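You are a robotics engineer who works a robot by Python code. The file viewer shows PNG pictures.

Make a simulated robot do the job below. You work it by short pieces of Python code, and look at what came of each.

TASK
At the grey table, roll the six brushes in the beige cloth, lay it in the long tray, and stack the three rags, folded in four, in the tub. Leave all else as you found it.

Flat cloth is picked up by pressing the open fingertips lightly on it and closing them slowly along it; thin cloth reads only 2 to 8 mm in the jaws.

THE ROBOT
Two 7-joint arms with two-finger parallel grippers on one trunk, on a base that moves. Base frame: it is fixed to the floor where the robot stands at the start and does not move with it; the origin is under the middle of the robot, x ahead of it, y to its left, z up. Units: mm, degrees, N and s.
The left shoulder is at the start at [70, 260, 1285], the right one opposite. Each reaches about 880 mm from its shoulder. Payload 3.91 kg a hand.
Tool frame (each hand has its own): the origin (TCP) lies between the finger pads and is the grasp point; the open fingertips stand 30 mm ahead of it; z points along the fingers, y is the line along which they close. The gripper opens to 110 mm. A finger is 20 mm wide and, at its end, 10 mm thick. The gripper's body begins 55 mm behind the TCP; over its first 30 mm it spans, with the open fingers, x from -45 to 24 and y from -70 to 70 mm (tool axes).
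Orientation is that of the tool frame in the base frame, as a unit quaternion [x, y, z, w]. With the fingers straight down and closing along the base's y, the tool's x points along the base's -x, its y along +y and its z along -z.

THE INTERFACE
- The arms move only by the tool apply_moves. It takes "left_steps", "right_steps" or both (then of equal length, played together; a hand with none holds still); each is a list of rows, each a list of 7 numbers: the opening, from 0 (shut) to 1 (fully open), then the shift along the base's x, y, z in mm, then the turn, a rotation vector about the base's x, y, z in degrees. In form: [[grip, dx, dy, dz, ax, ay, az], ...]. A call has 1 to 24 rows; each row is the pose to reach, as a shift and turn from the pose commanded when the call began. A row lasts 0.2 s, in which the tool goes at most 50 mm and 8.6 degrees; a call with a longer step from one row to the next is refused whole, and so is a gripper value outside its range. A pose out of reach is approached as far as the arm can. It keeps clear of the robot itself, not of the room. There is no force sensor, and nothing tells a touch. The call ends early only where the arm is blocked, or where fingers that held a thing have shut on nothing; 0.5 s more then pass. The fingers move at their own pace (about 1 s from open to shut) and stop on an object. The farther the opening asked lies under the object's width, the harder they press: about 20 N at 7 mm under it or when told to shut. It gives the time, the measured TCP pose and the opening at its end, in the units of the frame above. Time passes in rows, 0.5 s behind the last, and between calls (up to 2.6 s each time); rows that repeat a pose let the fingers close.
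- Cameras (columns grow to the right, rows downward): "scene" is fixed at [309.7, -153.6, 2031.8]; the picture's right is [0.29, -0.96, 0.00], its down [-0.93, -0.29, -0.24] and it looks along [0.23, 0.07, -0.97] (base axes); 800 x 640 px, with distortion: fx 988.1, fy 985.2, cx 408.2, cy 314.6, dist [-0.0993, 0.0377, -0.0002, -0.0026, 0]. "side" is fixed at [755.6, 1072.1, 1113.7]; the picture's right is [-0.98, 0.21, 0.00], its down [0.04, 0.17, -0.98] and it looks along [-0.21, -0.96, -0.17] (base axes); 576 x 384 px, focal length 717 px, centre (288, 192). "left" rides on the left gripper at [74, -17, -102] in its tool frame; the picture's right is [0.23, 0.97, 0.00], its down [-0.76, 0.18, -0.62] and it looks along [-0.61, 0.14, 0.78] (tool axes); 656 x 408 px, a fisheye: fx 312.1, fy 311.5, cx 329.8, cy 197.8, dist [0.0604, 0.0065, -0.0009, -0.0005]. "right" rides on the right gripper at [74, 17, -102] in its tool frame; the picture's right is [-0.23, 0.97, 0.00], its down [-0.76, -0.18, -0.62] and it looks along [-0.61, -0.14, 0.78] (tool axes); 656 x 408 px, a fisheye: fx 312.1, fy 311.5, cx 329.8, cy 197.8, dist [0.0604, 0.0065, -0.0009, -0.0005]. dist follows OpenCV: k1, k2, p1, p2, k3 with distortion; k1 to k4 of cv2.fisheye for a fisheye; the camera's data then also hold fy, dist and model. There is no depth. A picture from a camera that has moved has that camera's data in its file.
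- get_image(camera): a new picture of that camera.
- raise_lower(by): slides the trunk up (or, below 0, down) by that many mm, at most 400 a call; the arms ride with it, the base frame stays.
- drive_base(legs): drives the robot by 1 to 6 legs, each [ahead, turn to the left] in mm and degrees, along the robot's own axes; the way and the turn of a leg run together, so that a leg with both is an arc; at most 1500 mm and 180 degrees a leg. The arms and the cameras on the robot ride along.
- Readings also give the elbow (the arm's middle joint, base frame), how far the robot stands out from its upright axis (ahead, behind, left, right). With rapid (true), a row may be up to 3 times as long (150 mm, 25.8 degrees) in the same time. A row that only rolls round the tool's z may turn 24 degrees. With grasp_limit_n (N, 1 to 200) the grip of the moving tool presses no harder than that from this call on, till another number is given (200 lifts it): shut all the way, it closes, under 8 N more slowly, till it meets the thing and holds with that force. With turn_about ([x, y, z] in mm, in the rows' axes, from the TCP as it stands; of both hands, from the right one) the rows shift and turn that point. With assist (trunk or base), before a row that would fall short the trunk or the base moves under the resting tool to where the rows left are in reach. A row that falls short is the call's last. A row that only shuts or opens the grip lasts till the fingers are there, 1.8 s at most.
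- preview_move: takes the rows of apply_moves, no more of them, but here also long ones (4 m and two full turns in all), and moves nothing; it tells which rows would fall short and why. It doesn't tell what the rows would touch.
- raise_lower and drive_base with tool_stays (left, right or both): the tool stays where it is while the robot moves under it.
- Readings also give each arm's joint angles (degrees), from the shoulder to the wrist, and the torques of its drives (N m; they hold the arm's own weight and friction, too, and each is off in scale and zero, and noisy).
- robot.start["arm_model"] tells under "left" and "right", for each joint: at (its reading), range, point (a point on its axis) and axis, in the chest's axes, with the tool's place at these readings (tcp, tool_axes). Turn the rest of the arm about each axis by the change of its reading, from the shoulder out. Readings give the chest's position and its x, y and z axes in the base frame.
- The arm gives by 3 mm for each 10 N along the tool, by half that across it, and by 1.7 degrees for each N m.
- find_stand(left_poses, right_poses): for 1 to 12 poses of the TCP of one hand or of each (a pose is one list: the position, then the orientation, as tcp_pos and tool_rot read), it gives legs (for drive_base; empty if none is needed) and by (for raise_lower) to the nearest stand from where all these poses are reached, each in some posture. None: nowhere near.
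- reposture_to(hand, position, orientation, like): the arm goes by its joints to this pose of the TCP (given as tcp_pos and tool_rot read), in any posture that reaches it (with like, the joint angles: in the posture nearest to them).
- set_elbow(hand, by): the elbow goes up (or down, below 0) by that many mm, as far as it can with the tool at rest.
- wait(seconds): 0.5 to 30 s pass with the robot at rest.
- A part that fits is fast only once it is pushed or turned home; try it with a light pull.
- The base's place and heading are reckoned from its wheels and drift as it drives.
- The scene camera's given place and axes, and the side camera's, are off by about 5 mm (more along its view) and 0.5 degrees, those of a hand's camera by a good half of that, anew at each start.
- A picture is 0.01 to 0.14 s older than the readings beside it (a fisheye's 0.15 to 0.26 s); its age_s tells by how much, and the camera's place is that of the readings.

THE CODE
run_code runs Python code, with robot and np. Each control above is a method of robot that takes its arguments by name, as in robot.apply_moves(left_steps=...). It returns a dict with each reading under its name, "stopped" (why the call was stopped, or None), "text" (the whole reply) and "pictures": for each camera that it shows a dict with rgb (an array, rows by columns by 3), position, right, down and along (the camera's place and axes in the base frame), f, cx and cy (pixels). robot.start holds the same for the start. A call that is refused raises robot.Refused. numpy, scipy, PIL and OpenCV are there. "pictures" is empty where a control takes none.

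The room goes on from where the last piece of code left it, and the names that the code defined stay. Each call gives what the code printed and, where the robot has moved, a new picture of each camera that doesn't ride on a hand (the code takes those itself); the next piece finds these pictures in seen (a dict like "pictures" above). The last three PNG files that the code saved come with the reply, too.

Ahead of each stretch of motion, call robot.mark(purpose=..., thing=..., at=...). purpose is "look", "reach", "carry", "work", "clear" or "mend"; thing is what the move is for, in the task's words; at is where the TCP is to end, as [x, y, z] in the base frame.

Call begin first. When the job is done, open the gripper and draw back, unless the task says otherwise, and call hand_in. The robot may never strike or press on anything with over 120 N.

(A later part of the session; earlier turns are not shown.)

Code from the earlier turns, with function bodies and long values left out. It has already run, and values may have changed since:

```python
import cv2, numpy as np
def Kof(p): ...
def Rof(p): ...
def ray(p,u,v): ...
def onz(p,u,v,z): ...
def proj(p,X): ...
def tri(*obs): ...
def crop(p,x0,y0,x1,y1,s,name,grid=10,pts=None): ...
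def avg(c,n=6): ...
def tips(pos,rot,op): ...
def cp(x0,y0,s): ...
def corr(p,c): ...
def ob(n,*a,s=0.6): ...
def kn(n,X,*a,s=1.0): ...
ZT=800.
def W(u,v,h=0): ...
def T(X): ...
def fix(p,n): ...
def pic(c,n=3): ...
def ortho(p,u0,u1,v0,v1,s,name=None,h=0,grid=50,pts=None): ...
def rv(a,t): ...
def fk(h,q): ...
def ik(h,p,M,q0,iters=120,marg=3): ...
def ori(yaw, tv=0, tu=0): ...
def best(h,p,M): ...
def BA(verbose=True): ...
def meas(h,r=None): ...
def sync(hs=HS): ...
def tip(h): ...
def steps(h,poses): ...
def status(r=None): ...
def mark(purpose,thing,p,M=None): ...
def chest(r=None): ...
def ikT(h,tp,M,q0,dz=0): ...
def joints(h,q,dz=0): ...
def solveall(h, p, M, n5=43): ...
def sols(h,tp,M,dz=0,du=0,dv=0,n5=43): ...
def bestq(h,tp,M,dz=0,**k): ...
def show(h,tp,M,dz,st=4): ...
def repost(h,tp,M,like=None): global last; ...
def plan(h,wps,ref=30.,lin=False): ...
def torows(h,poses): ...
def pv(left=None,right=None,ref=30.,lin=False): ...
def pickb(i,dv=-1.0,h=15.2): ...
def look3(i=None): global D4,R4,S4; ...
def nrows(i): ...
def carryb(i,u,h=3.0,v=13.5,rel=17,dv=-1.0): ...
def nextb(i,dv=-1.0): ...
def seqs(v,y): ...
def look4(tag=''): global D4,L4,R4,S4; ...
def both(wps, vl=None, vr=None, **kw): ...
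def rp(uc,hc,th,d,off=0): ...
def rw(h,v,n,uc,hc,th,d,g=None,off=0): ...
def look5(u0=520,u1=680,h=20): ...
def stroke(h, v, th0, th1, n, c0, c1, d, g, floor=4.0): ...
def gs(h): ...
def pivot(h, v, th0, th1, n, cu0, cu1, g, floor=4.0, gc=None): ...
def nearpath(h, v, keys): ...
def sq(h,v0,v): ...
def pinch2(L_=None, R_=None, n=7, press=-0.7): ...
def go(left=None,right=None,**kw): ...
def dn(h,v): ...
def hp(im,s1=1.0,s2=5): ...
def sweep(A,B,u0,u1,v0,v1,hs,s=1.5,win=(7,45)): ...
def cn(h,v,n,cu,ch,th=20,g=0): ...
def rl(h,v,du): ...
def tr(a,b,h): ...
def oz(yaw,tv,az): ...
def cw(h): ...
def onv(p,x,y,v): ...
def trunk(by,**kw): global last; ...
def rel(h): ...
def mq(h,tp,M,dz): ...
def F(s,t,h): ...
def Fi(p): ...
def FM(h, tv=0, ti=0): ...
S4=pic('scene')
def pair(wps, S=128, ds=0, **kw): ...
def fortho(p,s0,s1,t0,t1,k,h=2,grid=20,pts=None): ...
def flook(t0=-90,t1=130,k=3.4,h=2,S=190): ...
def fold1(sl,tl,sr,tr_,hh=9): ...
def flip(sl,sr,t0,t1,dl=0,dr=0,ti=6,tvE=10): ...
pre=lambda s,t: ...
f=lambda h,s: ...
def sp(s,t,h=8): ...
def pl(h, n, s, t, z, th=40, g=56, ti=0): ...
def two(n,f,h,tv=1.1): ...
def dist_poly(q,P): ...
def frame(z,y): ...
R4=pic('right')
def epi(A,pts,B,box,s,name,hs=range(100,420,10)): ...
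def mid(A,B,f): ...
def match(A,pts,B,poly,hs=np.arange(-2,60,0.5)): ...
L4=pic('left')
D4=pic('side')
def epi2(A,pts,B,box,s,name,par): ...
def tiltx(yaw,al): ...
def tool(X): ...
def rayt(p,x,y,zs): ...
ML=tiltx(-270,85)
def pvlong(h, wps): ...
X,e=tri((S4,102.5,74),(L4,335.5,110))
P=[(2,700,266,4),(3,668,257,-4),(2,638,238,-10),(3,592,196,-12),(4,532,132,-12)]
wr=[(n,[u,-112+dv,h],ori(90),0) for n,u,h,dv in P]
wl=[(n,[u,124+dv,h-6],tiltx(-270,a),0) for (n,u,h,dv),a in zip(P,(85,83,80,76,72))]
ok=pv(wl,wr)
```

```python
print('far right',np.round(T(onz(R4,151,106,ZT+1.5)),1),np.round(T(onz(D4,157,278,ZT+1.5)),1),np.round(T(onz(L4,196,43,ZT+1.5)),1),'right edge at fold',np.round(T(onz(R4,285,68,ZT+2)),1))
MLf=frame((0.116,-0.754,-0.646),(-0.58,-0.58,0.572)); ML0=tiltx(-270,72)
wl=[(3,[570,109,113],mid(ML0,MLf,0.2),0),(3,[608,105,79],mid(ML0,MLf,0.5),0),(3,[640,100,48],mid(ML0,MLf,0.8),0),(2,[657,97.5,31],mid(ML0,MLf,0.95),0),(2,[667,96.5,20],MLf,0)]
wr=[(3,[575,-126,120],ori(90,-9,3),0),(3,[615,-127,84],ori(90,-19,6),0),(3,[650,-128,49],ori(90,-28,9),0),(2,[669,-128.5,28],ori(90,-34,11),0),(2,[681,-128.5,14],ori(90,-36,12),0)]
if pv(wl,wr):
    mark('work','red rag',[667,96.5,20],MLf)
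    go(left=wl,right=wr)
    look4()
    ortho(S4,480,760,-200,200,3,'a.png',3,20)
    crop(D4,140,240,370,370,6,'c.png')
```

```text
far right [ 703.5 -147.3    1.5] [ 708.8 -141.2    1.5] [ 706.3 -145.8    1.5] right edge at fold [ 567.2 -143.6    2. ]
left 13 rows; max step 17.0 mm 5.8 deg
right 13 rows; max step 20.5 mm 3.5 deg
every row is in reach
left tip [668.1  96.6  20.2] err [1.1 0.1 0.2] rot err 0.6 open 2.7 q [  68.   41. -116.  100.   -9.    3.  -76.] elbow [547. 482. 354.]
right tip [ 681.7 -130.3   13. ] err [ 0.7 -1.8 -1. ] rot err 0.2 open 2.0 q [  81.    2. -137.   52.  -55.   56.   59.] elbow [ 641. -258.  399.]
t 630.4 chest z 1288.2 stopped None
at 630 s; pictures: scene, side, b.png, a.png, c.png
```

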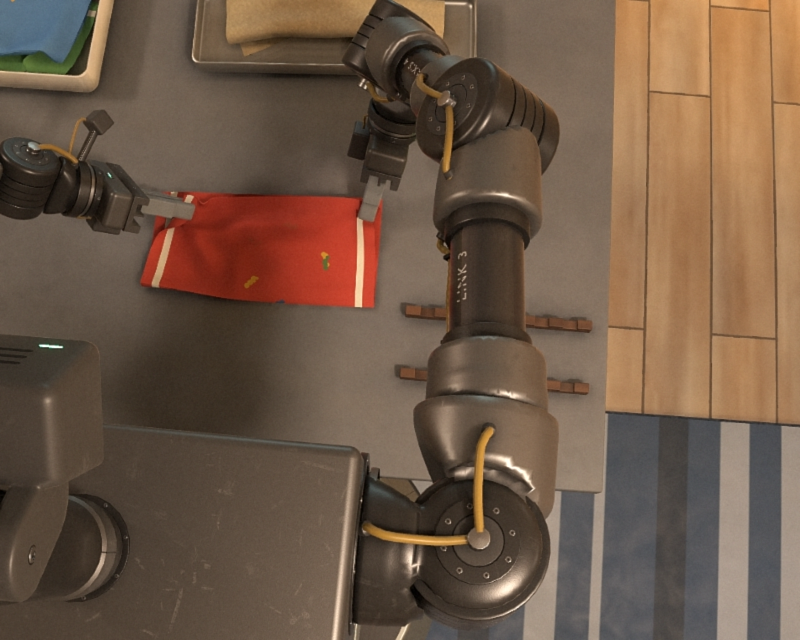

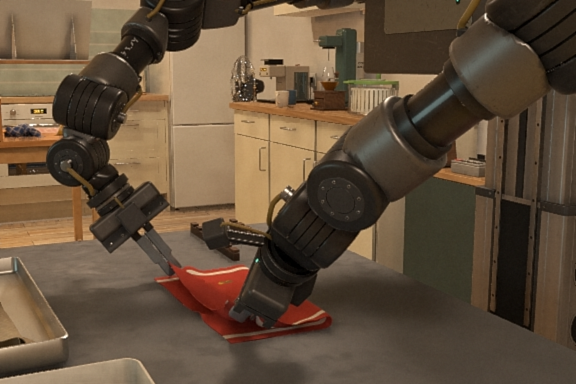

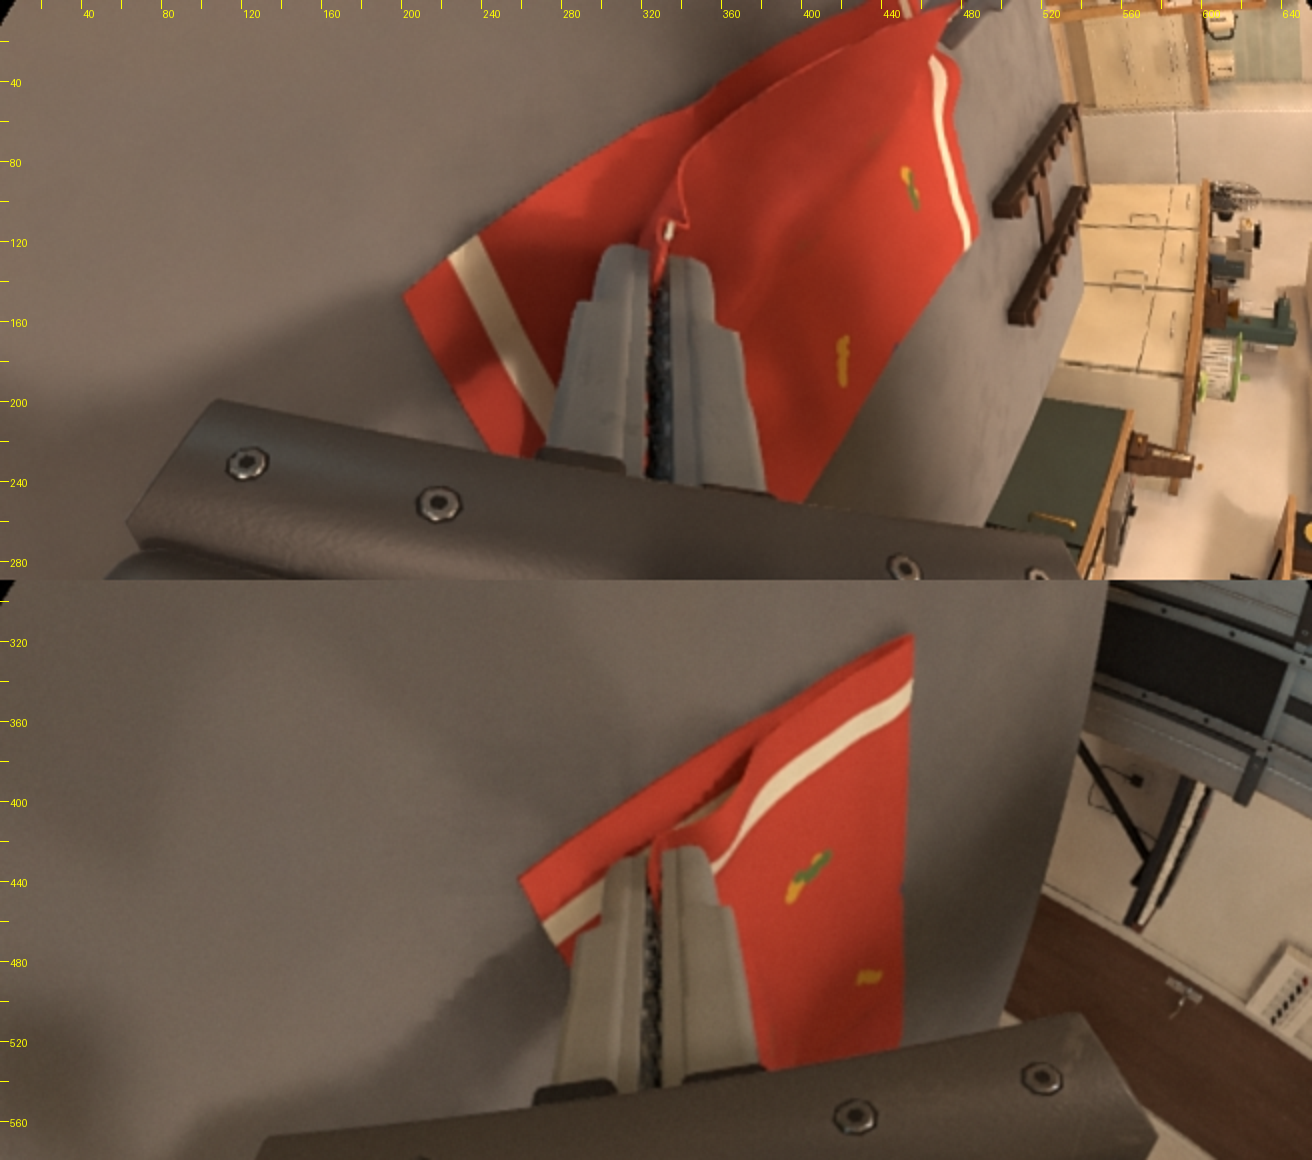

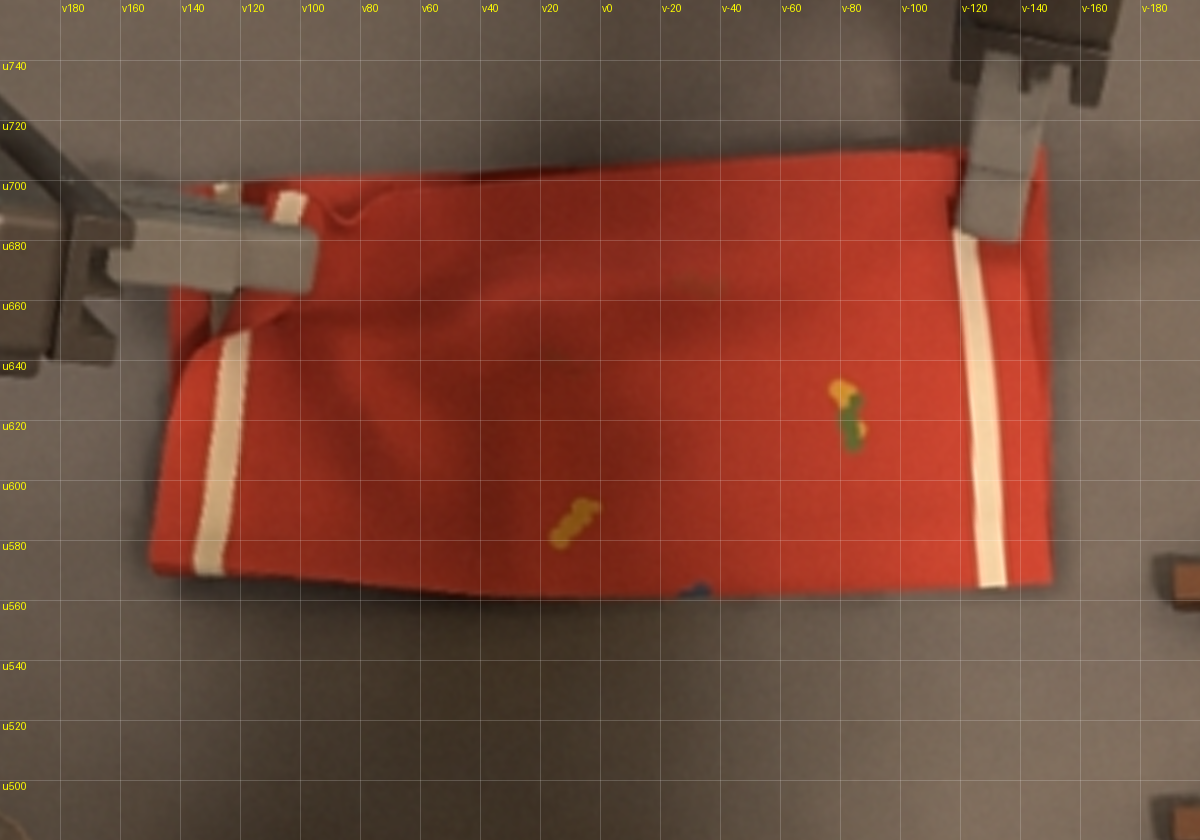

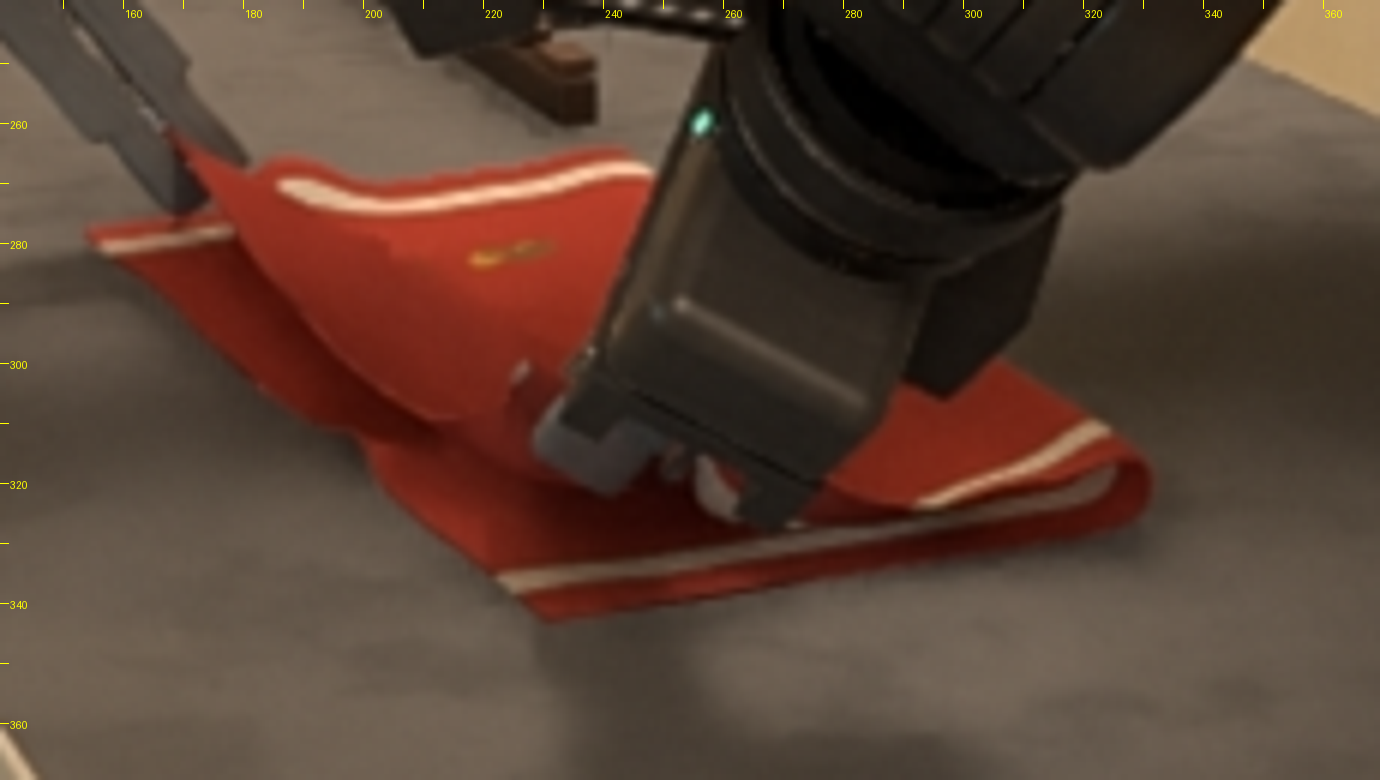

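```python
wl=[(2,[676,102,21],MLf,0),(2,[677,103,22],MLf,16),(3,[702,132,28],MLf,16),(2,[712,155,60],MLf,24),(11,[670,150,120],ori(-200,0),60)]
wr=[(2,[682,-129.5,15],ori(90,-36,12),0),(2,[682,-129.5,15],ori(90,-36,12),14),(3,[703,-135,38],ori(90,-34,12),14),(8,[690,-250,130],ori(90,0),14),(5,)]
if pv(wl,wr):
    mark('clear','red rag',[670,150,120],ori(-200))
    go(left=wl,right=wr)
    look4()
    ortho(S4,480,760,-200,200,3,'a.png',3,20)
    crop(D4,140,240,370,370,6,'c.png')
```

```text
left 20 rows; max step 21.4 mm 4.7 deg
right 20 rows; max step 26.0 mm 4.5 deg
every row is in reach
left tip [670.8 149.3 120.1] err [ 0.8 -0.7  0.1] rot err 0.4 open 59.7 q [  99.   19. -120.  110.  -62.   -1.  -22.] elbow [636. 353. 522.]
right tip [ 690.9 -252.1  129.5] err [ 0.9 -2.1 -0.5] rot err 0.2 open 14.0 q [ 102.   31. -124.  109.  -61.    1.   75.] elbow [ 605. -439.  534.]
t 635.9 chest z 1287.9 stopped None
at 636 s; pictures: scene, side, b.png, a.png, c.png
```

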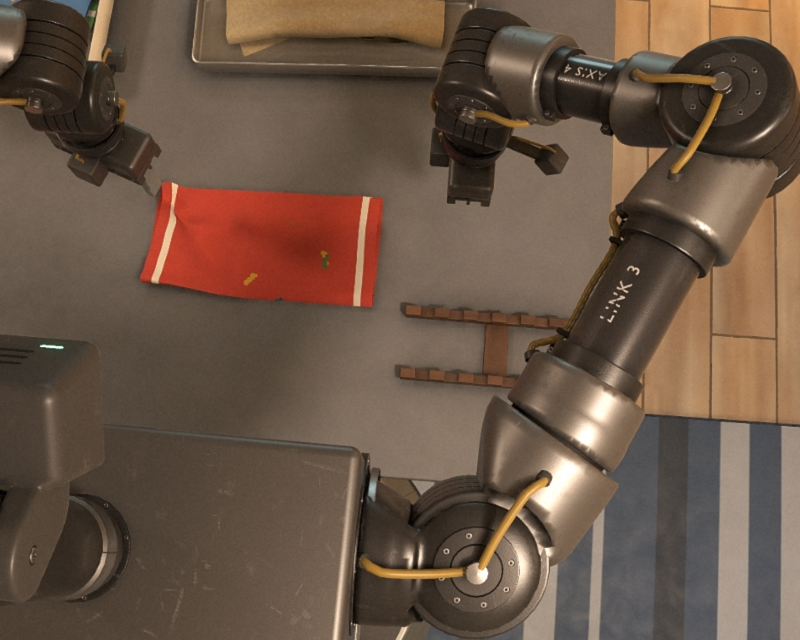

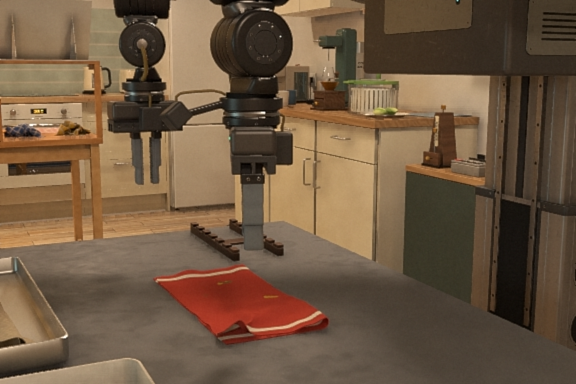

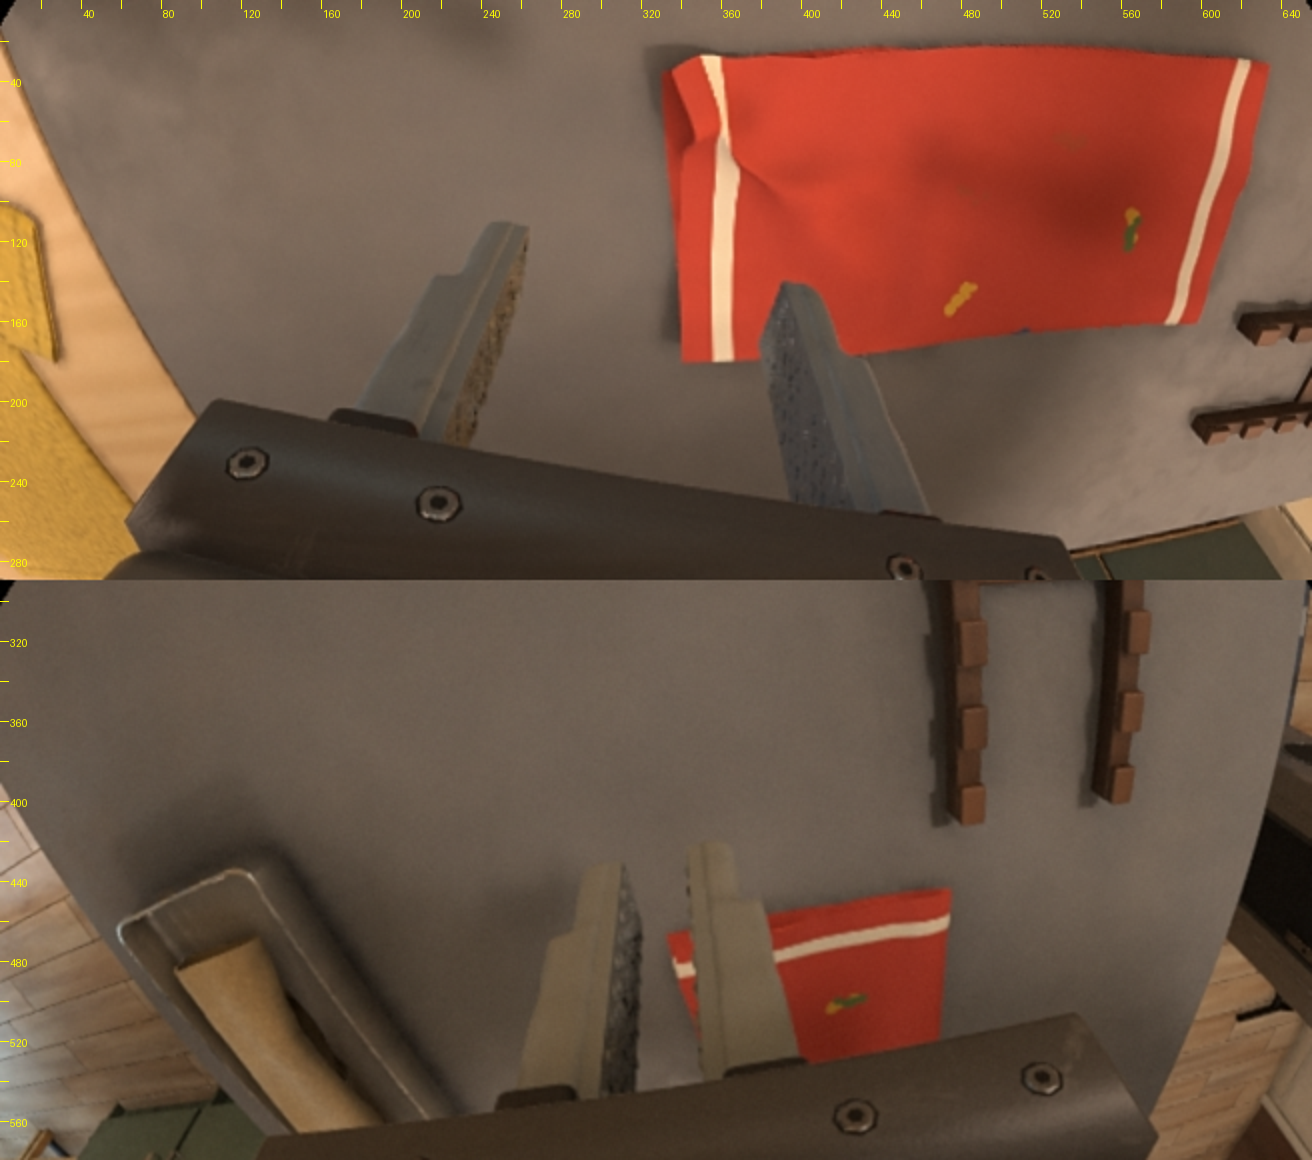

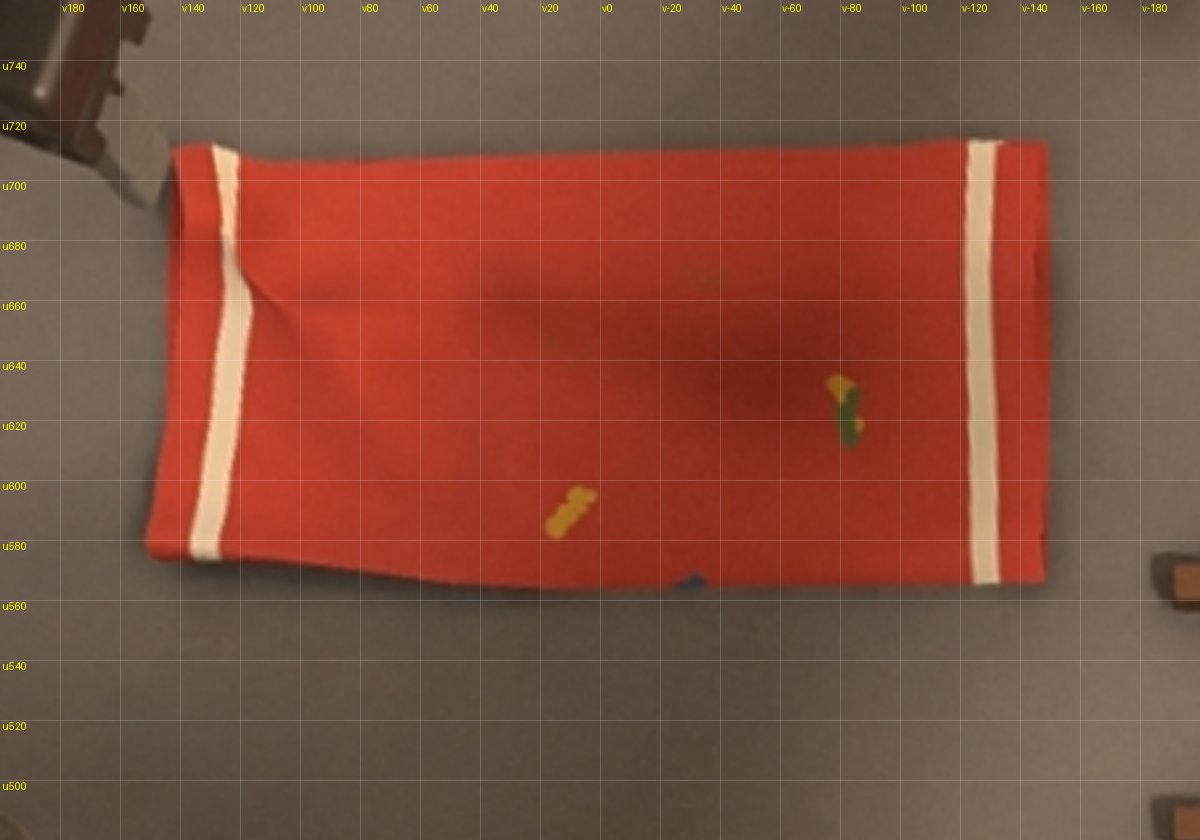

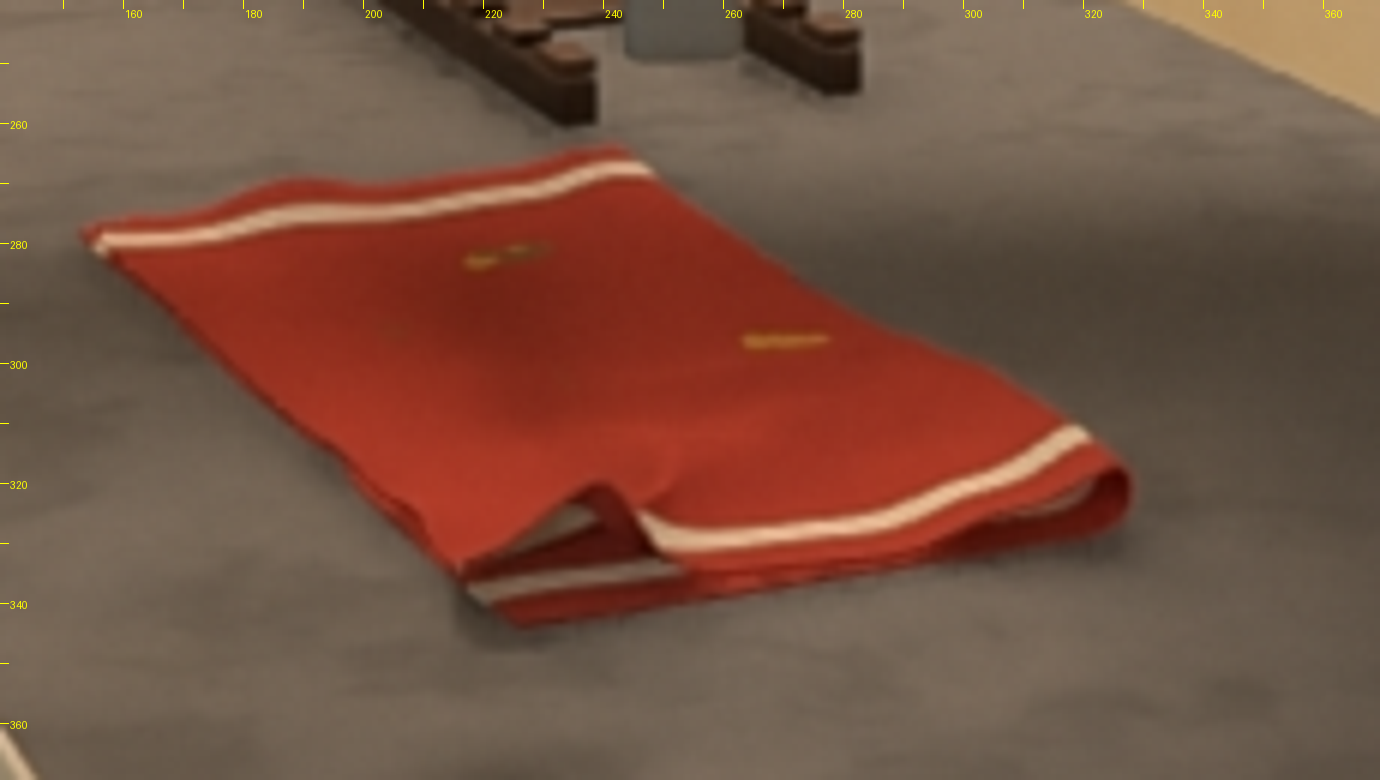

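```python
Mf=ori(-179.5); c=[644.5,-1.8]
wl=[(6,[c[0],c[1]+8,42],Mf,78),(2,[c[0],c[1],10],Mf,78),(2,[c[0],c[1],0.4],Mf,78),(1,)]
w2=[(7,[c[0],c[1],0.4],Mf,10),(2,[c[0],c[1],2.5],Mf,0),(2,[c[0],c[1],4],Mf,0)]
if pv(wl+w2,None):
    mark('reach','red rag',[c[0],c[1],0.4],Mf)
    go(left=wl)
    mark('work','red rag',[c[0],c[1],4],Mf)
    go(left=w2)
    look4()
    crop(L4,150,0,520,260,3,'a.png')
    crop(D4,140,240,370,370,6,'c.png')
```

```text
left 22 rows; max step 39.2 mm 3.4 deg
every row is in reach
left tip [645.4  -3.4   2.3] err [ 0.9 -1.6  1.9] rot err 0.3 open 77.6 q [  82.   -5. -120.   86.  -60.   -6.    2.] elbow [640. 196. 412.]
right tip [ 690.8 -251.9  129.7] err [ 0.8 -1.9 -0.3] rot err 0.2 open 14.0 q [ 102.   31. -124.  109.  -60.    1.   75.] elbow [ 605. -438.  536.]
t 638.2 chest z 1288.1 stopped None
left tip [645.2  -2.4   4.6] err [ 0.7 -0.6  0.6] rot err 0.3 open 5.1 q [  82.   -4. -120.   86.  -61.   -6.    2.] elbow [641. 198. 413.]
right tip [ 691.  -252.   129.6] err [ 1.  -2.  -0.4] rot err 0.2 open 14.0 q [ 102.   31. -124.  109.  -60.    1.   75.] elbow [ 605. -438.  536.]
t 643.2 chest z 1288.0 stopped None
at 643 s; pictures: scene, side, b.png, a.png, c.png
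```

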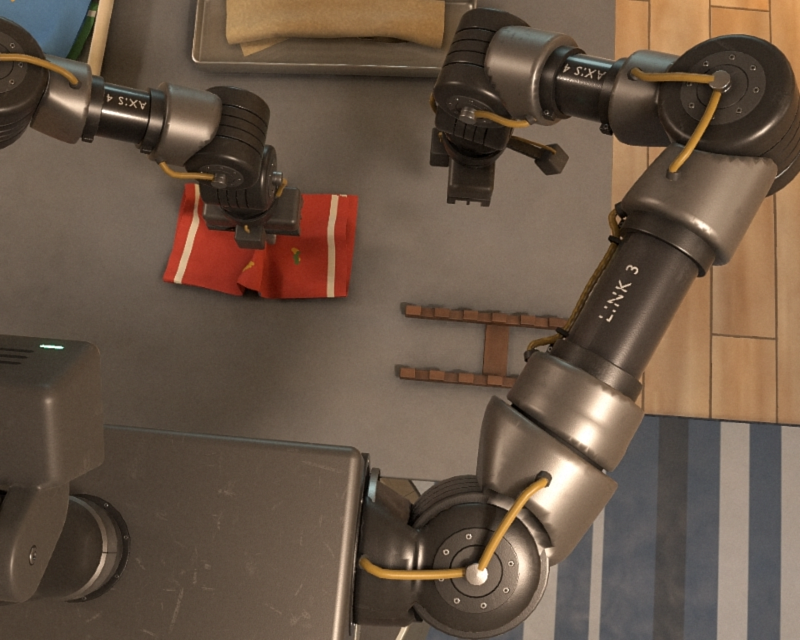

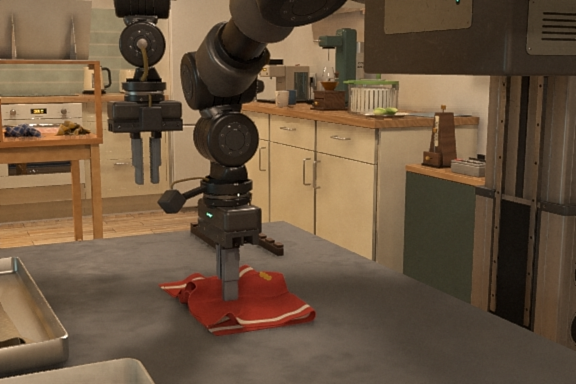

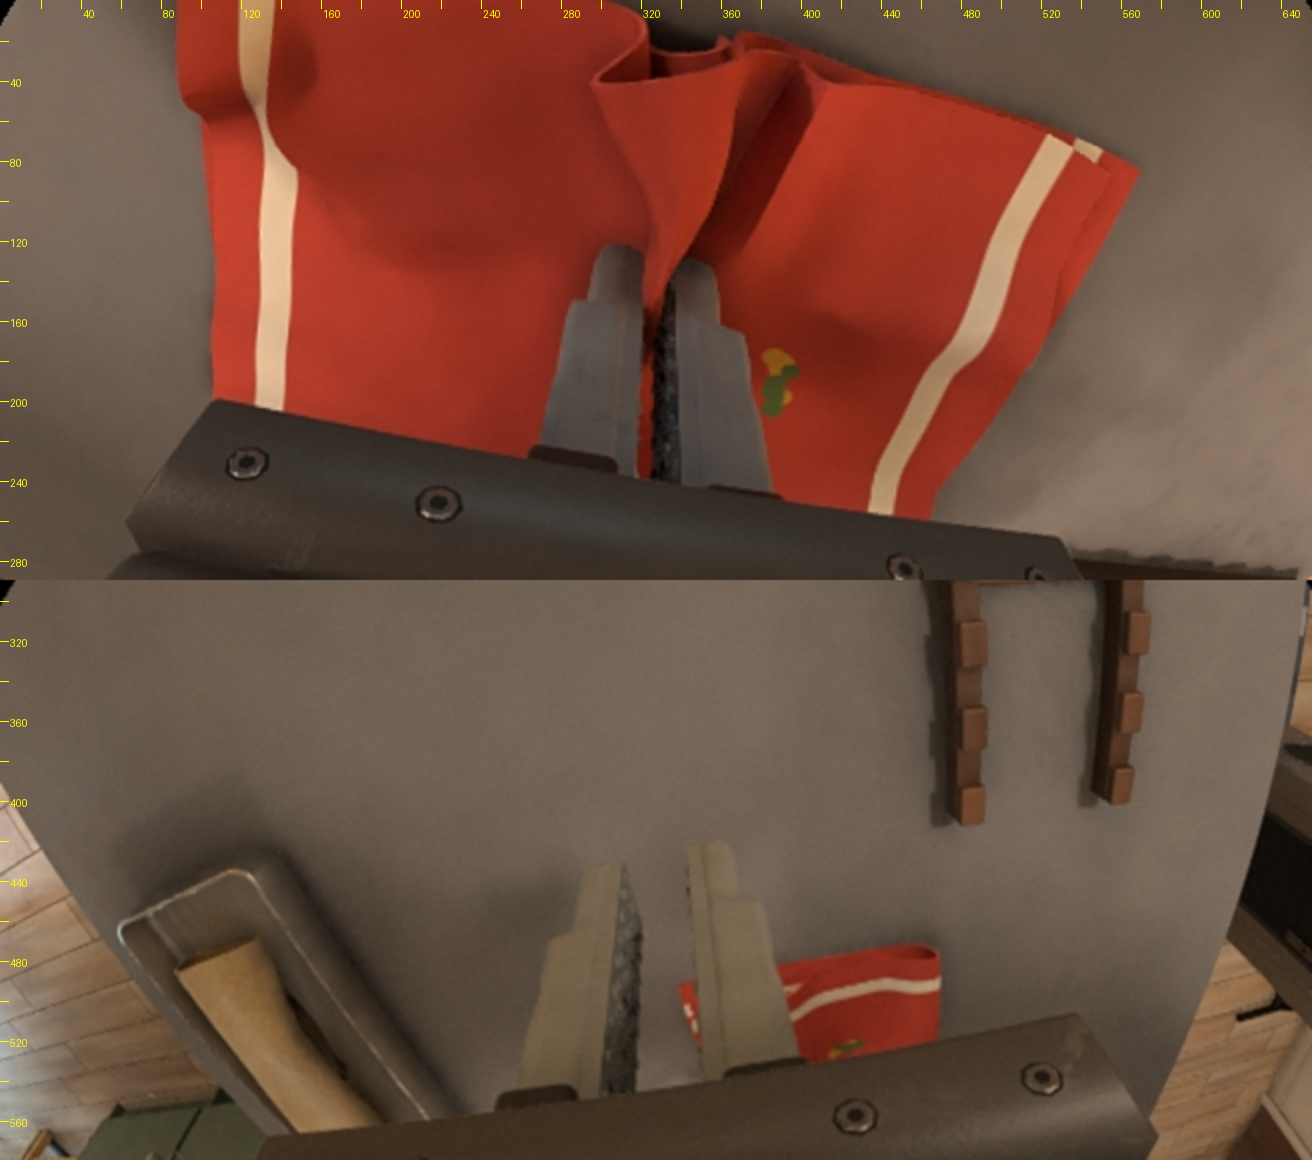

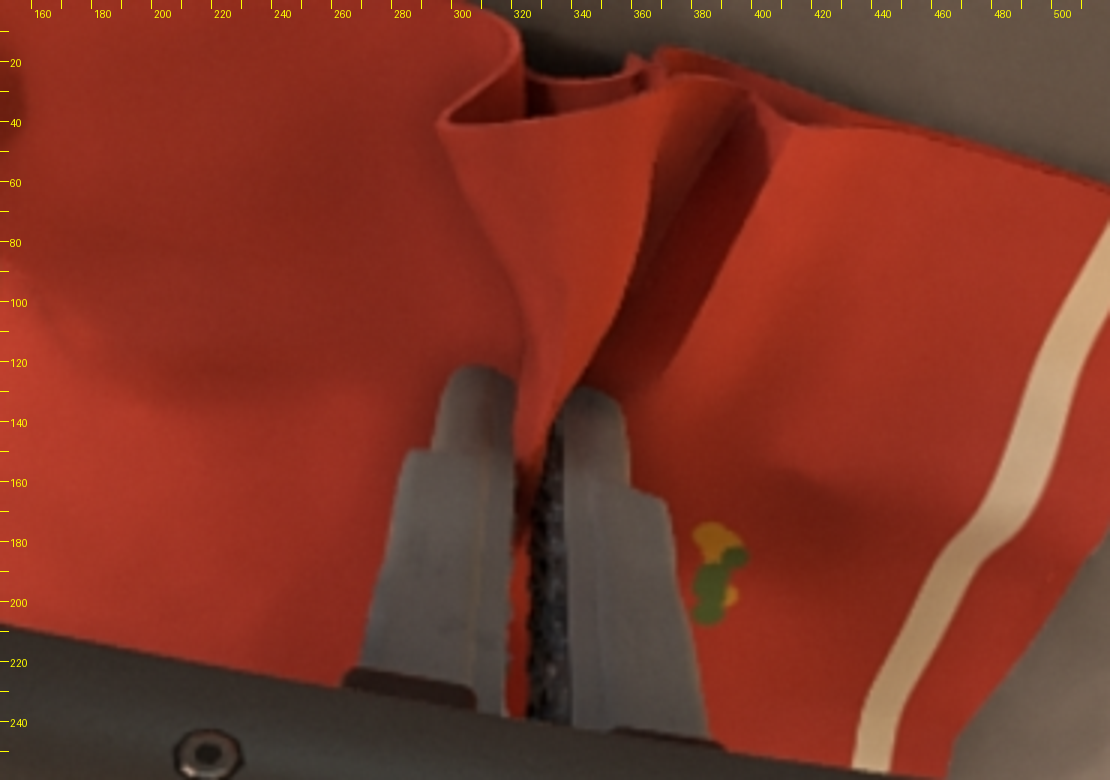

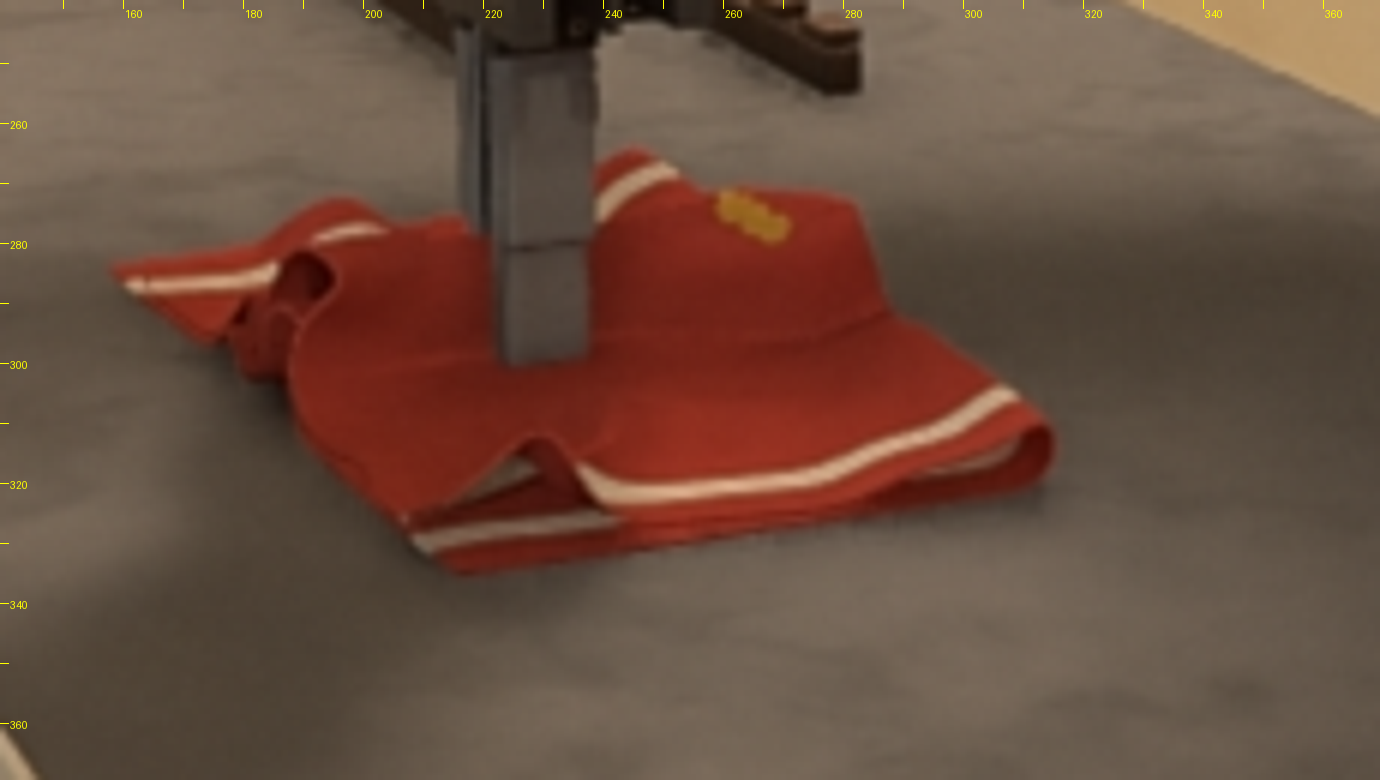

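```python
mark('work','red rag',[c[0],c[1],48],Mf)
go(left=[(4,[c[0],c[1],48],Mf,0)])
look4()
crop(L4,150,0,520,260,3,'a.png')
crop(D4,140,220,370,350,6,'c.png')
crop(S4,150,160,370,320,5,'b.png')
```

```text
left tip [645.3  -2.   48.6] err [ 0.8 -0.2  0.6] rot err 0.3 open 4.7 q [  86.   -3. -116.   92.  -64.   -4.    6.] elbow [646. 206. 444.]
right tip [ 690.9 -251.9  129.5] err [ 0.9 -1.9 -0.5] rot err 0.2 open 14.0 q [ 102.   31. -124.  109.  -60.    1.   75.] elbow [ 605. -438.  536.]
t 644.4 chest z 1287.9 stopped None
at 644 s; pictures: scene, side, a.png, c.png, b.png
```

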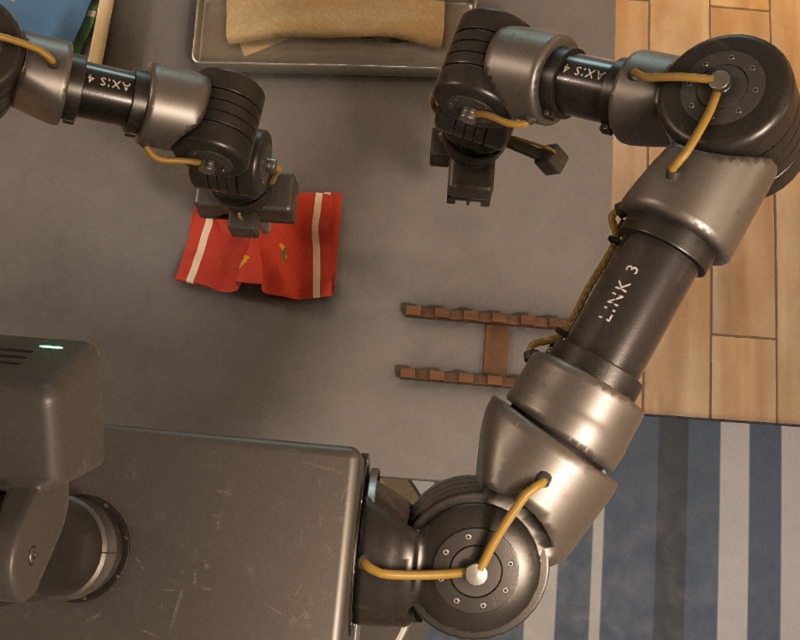

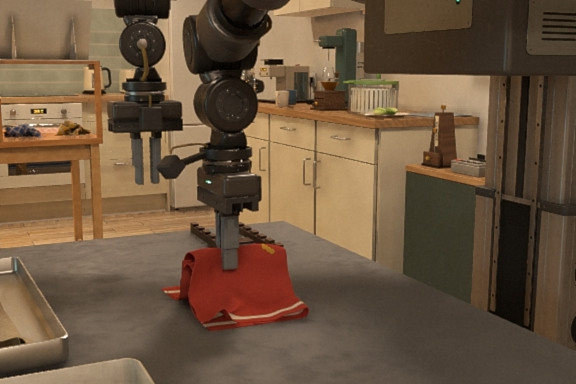

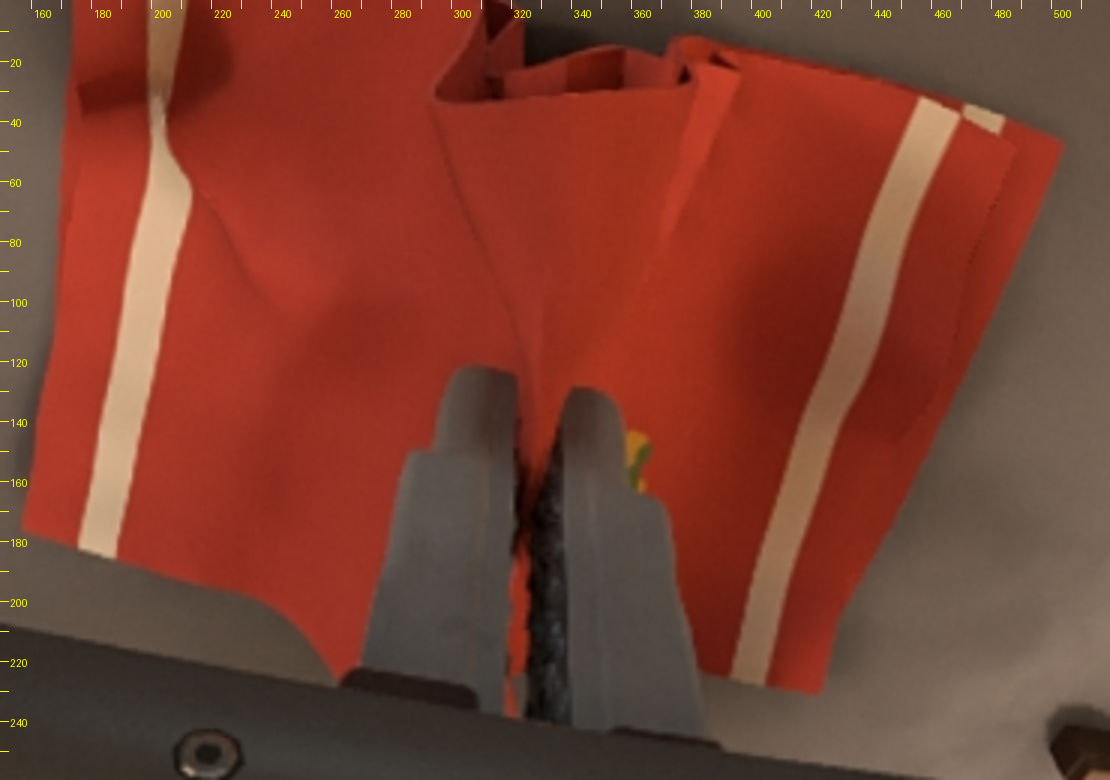

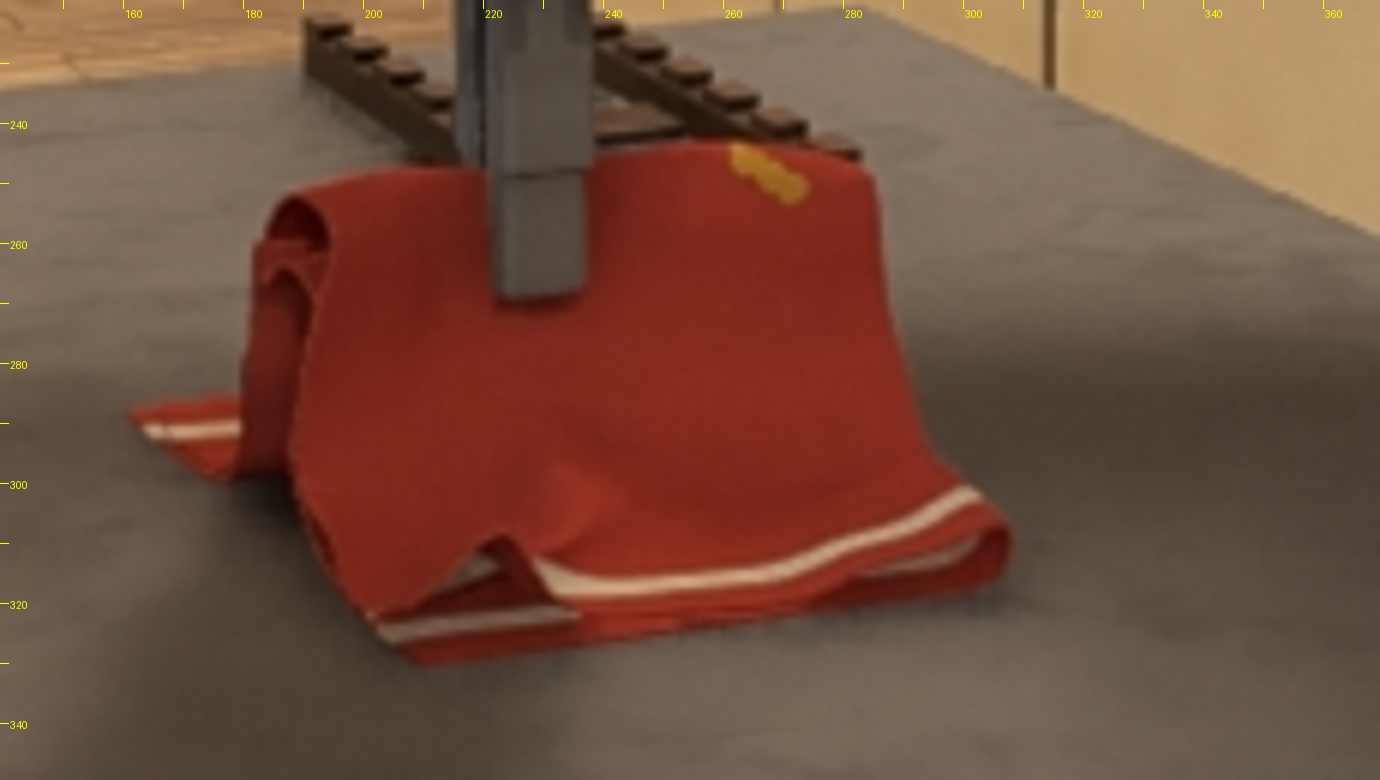

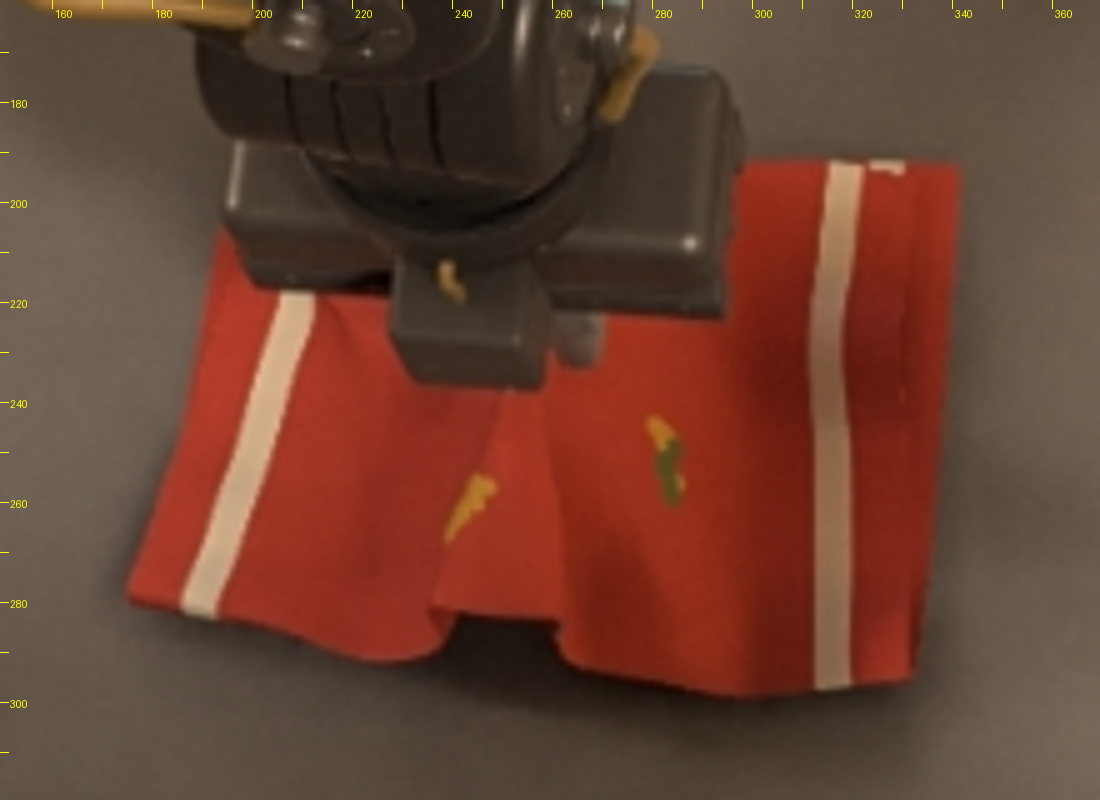

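```python
mark('work','red rag',[660,30,170],Mf)
go(left=[(5,[645,-1,125],Mf,0),(3,[660,30,170],Mf,0)])
look4()
crop(D4,140,130,320,320,5,'c.png')
crop(S4,130,100,330,290,5,'b.png')
crop(L4,150,0,520,260,3,'a.png')
```

```text
left tip [661.3  29.8 170.1] err [ 1.3 -0.2  0.1] rot err 0.3 open 4.7 q [ 100.    4. -109.  103.  -70.    6.    9.] elbow [648. 252. 537.]
right tip [ 691.  -252.   129.4] err [ 1.  -2.  -0.6] rot err 0.2 open 14.0 q [ 102.   31. -124.  109.  -60.    1.   75.] elbow [ 605. -439.  535.]
t 646.6 chest z 1286.0 stopped None
at 647 s; pictures: scene, side, c.png, b.png, a.png
```

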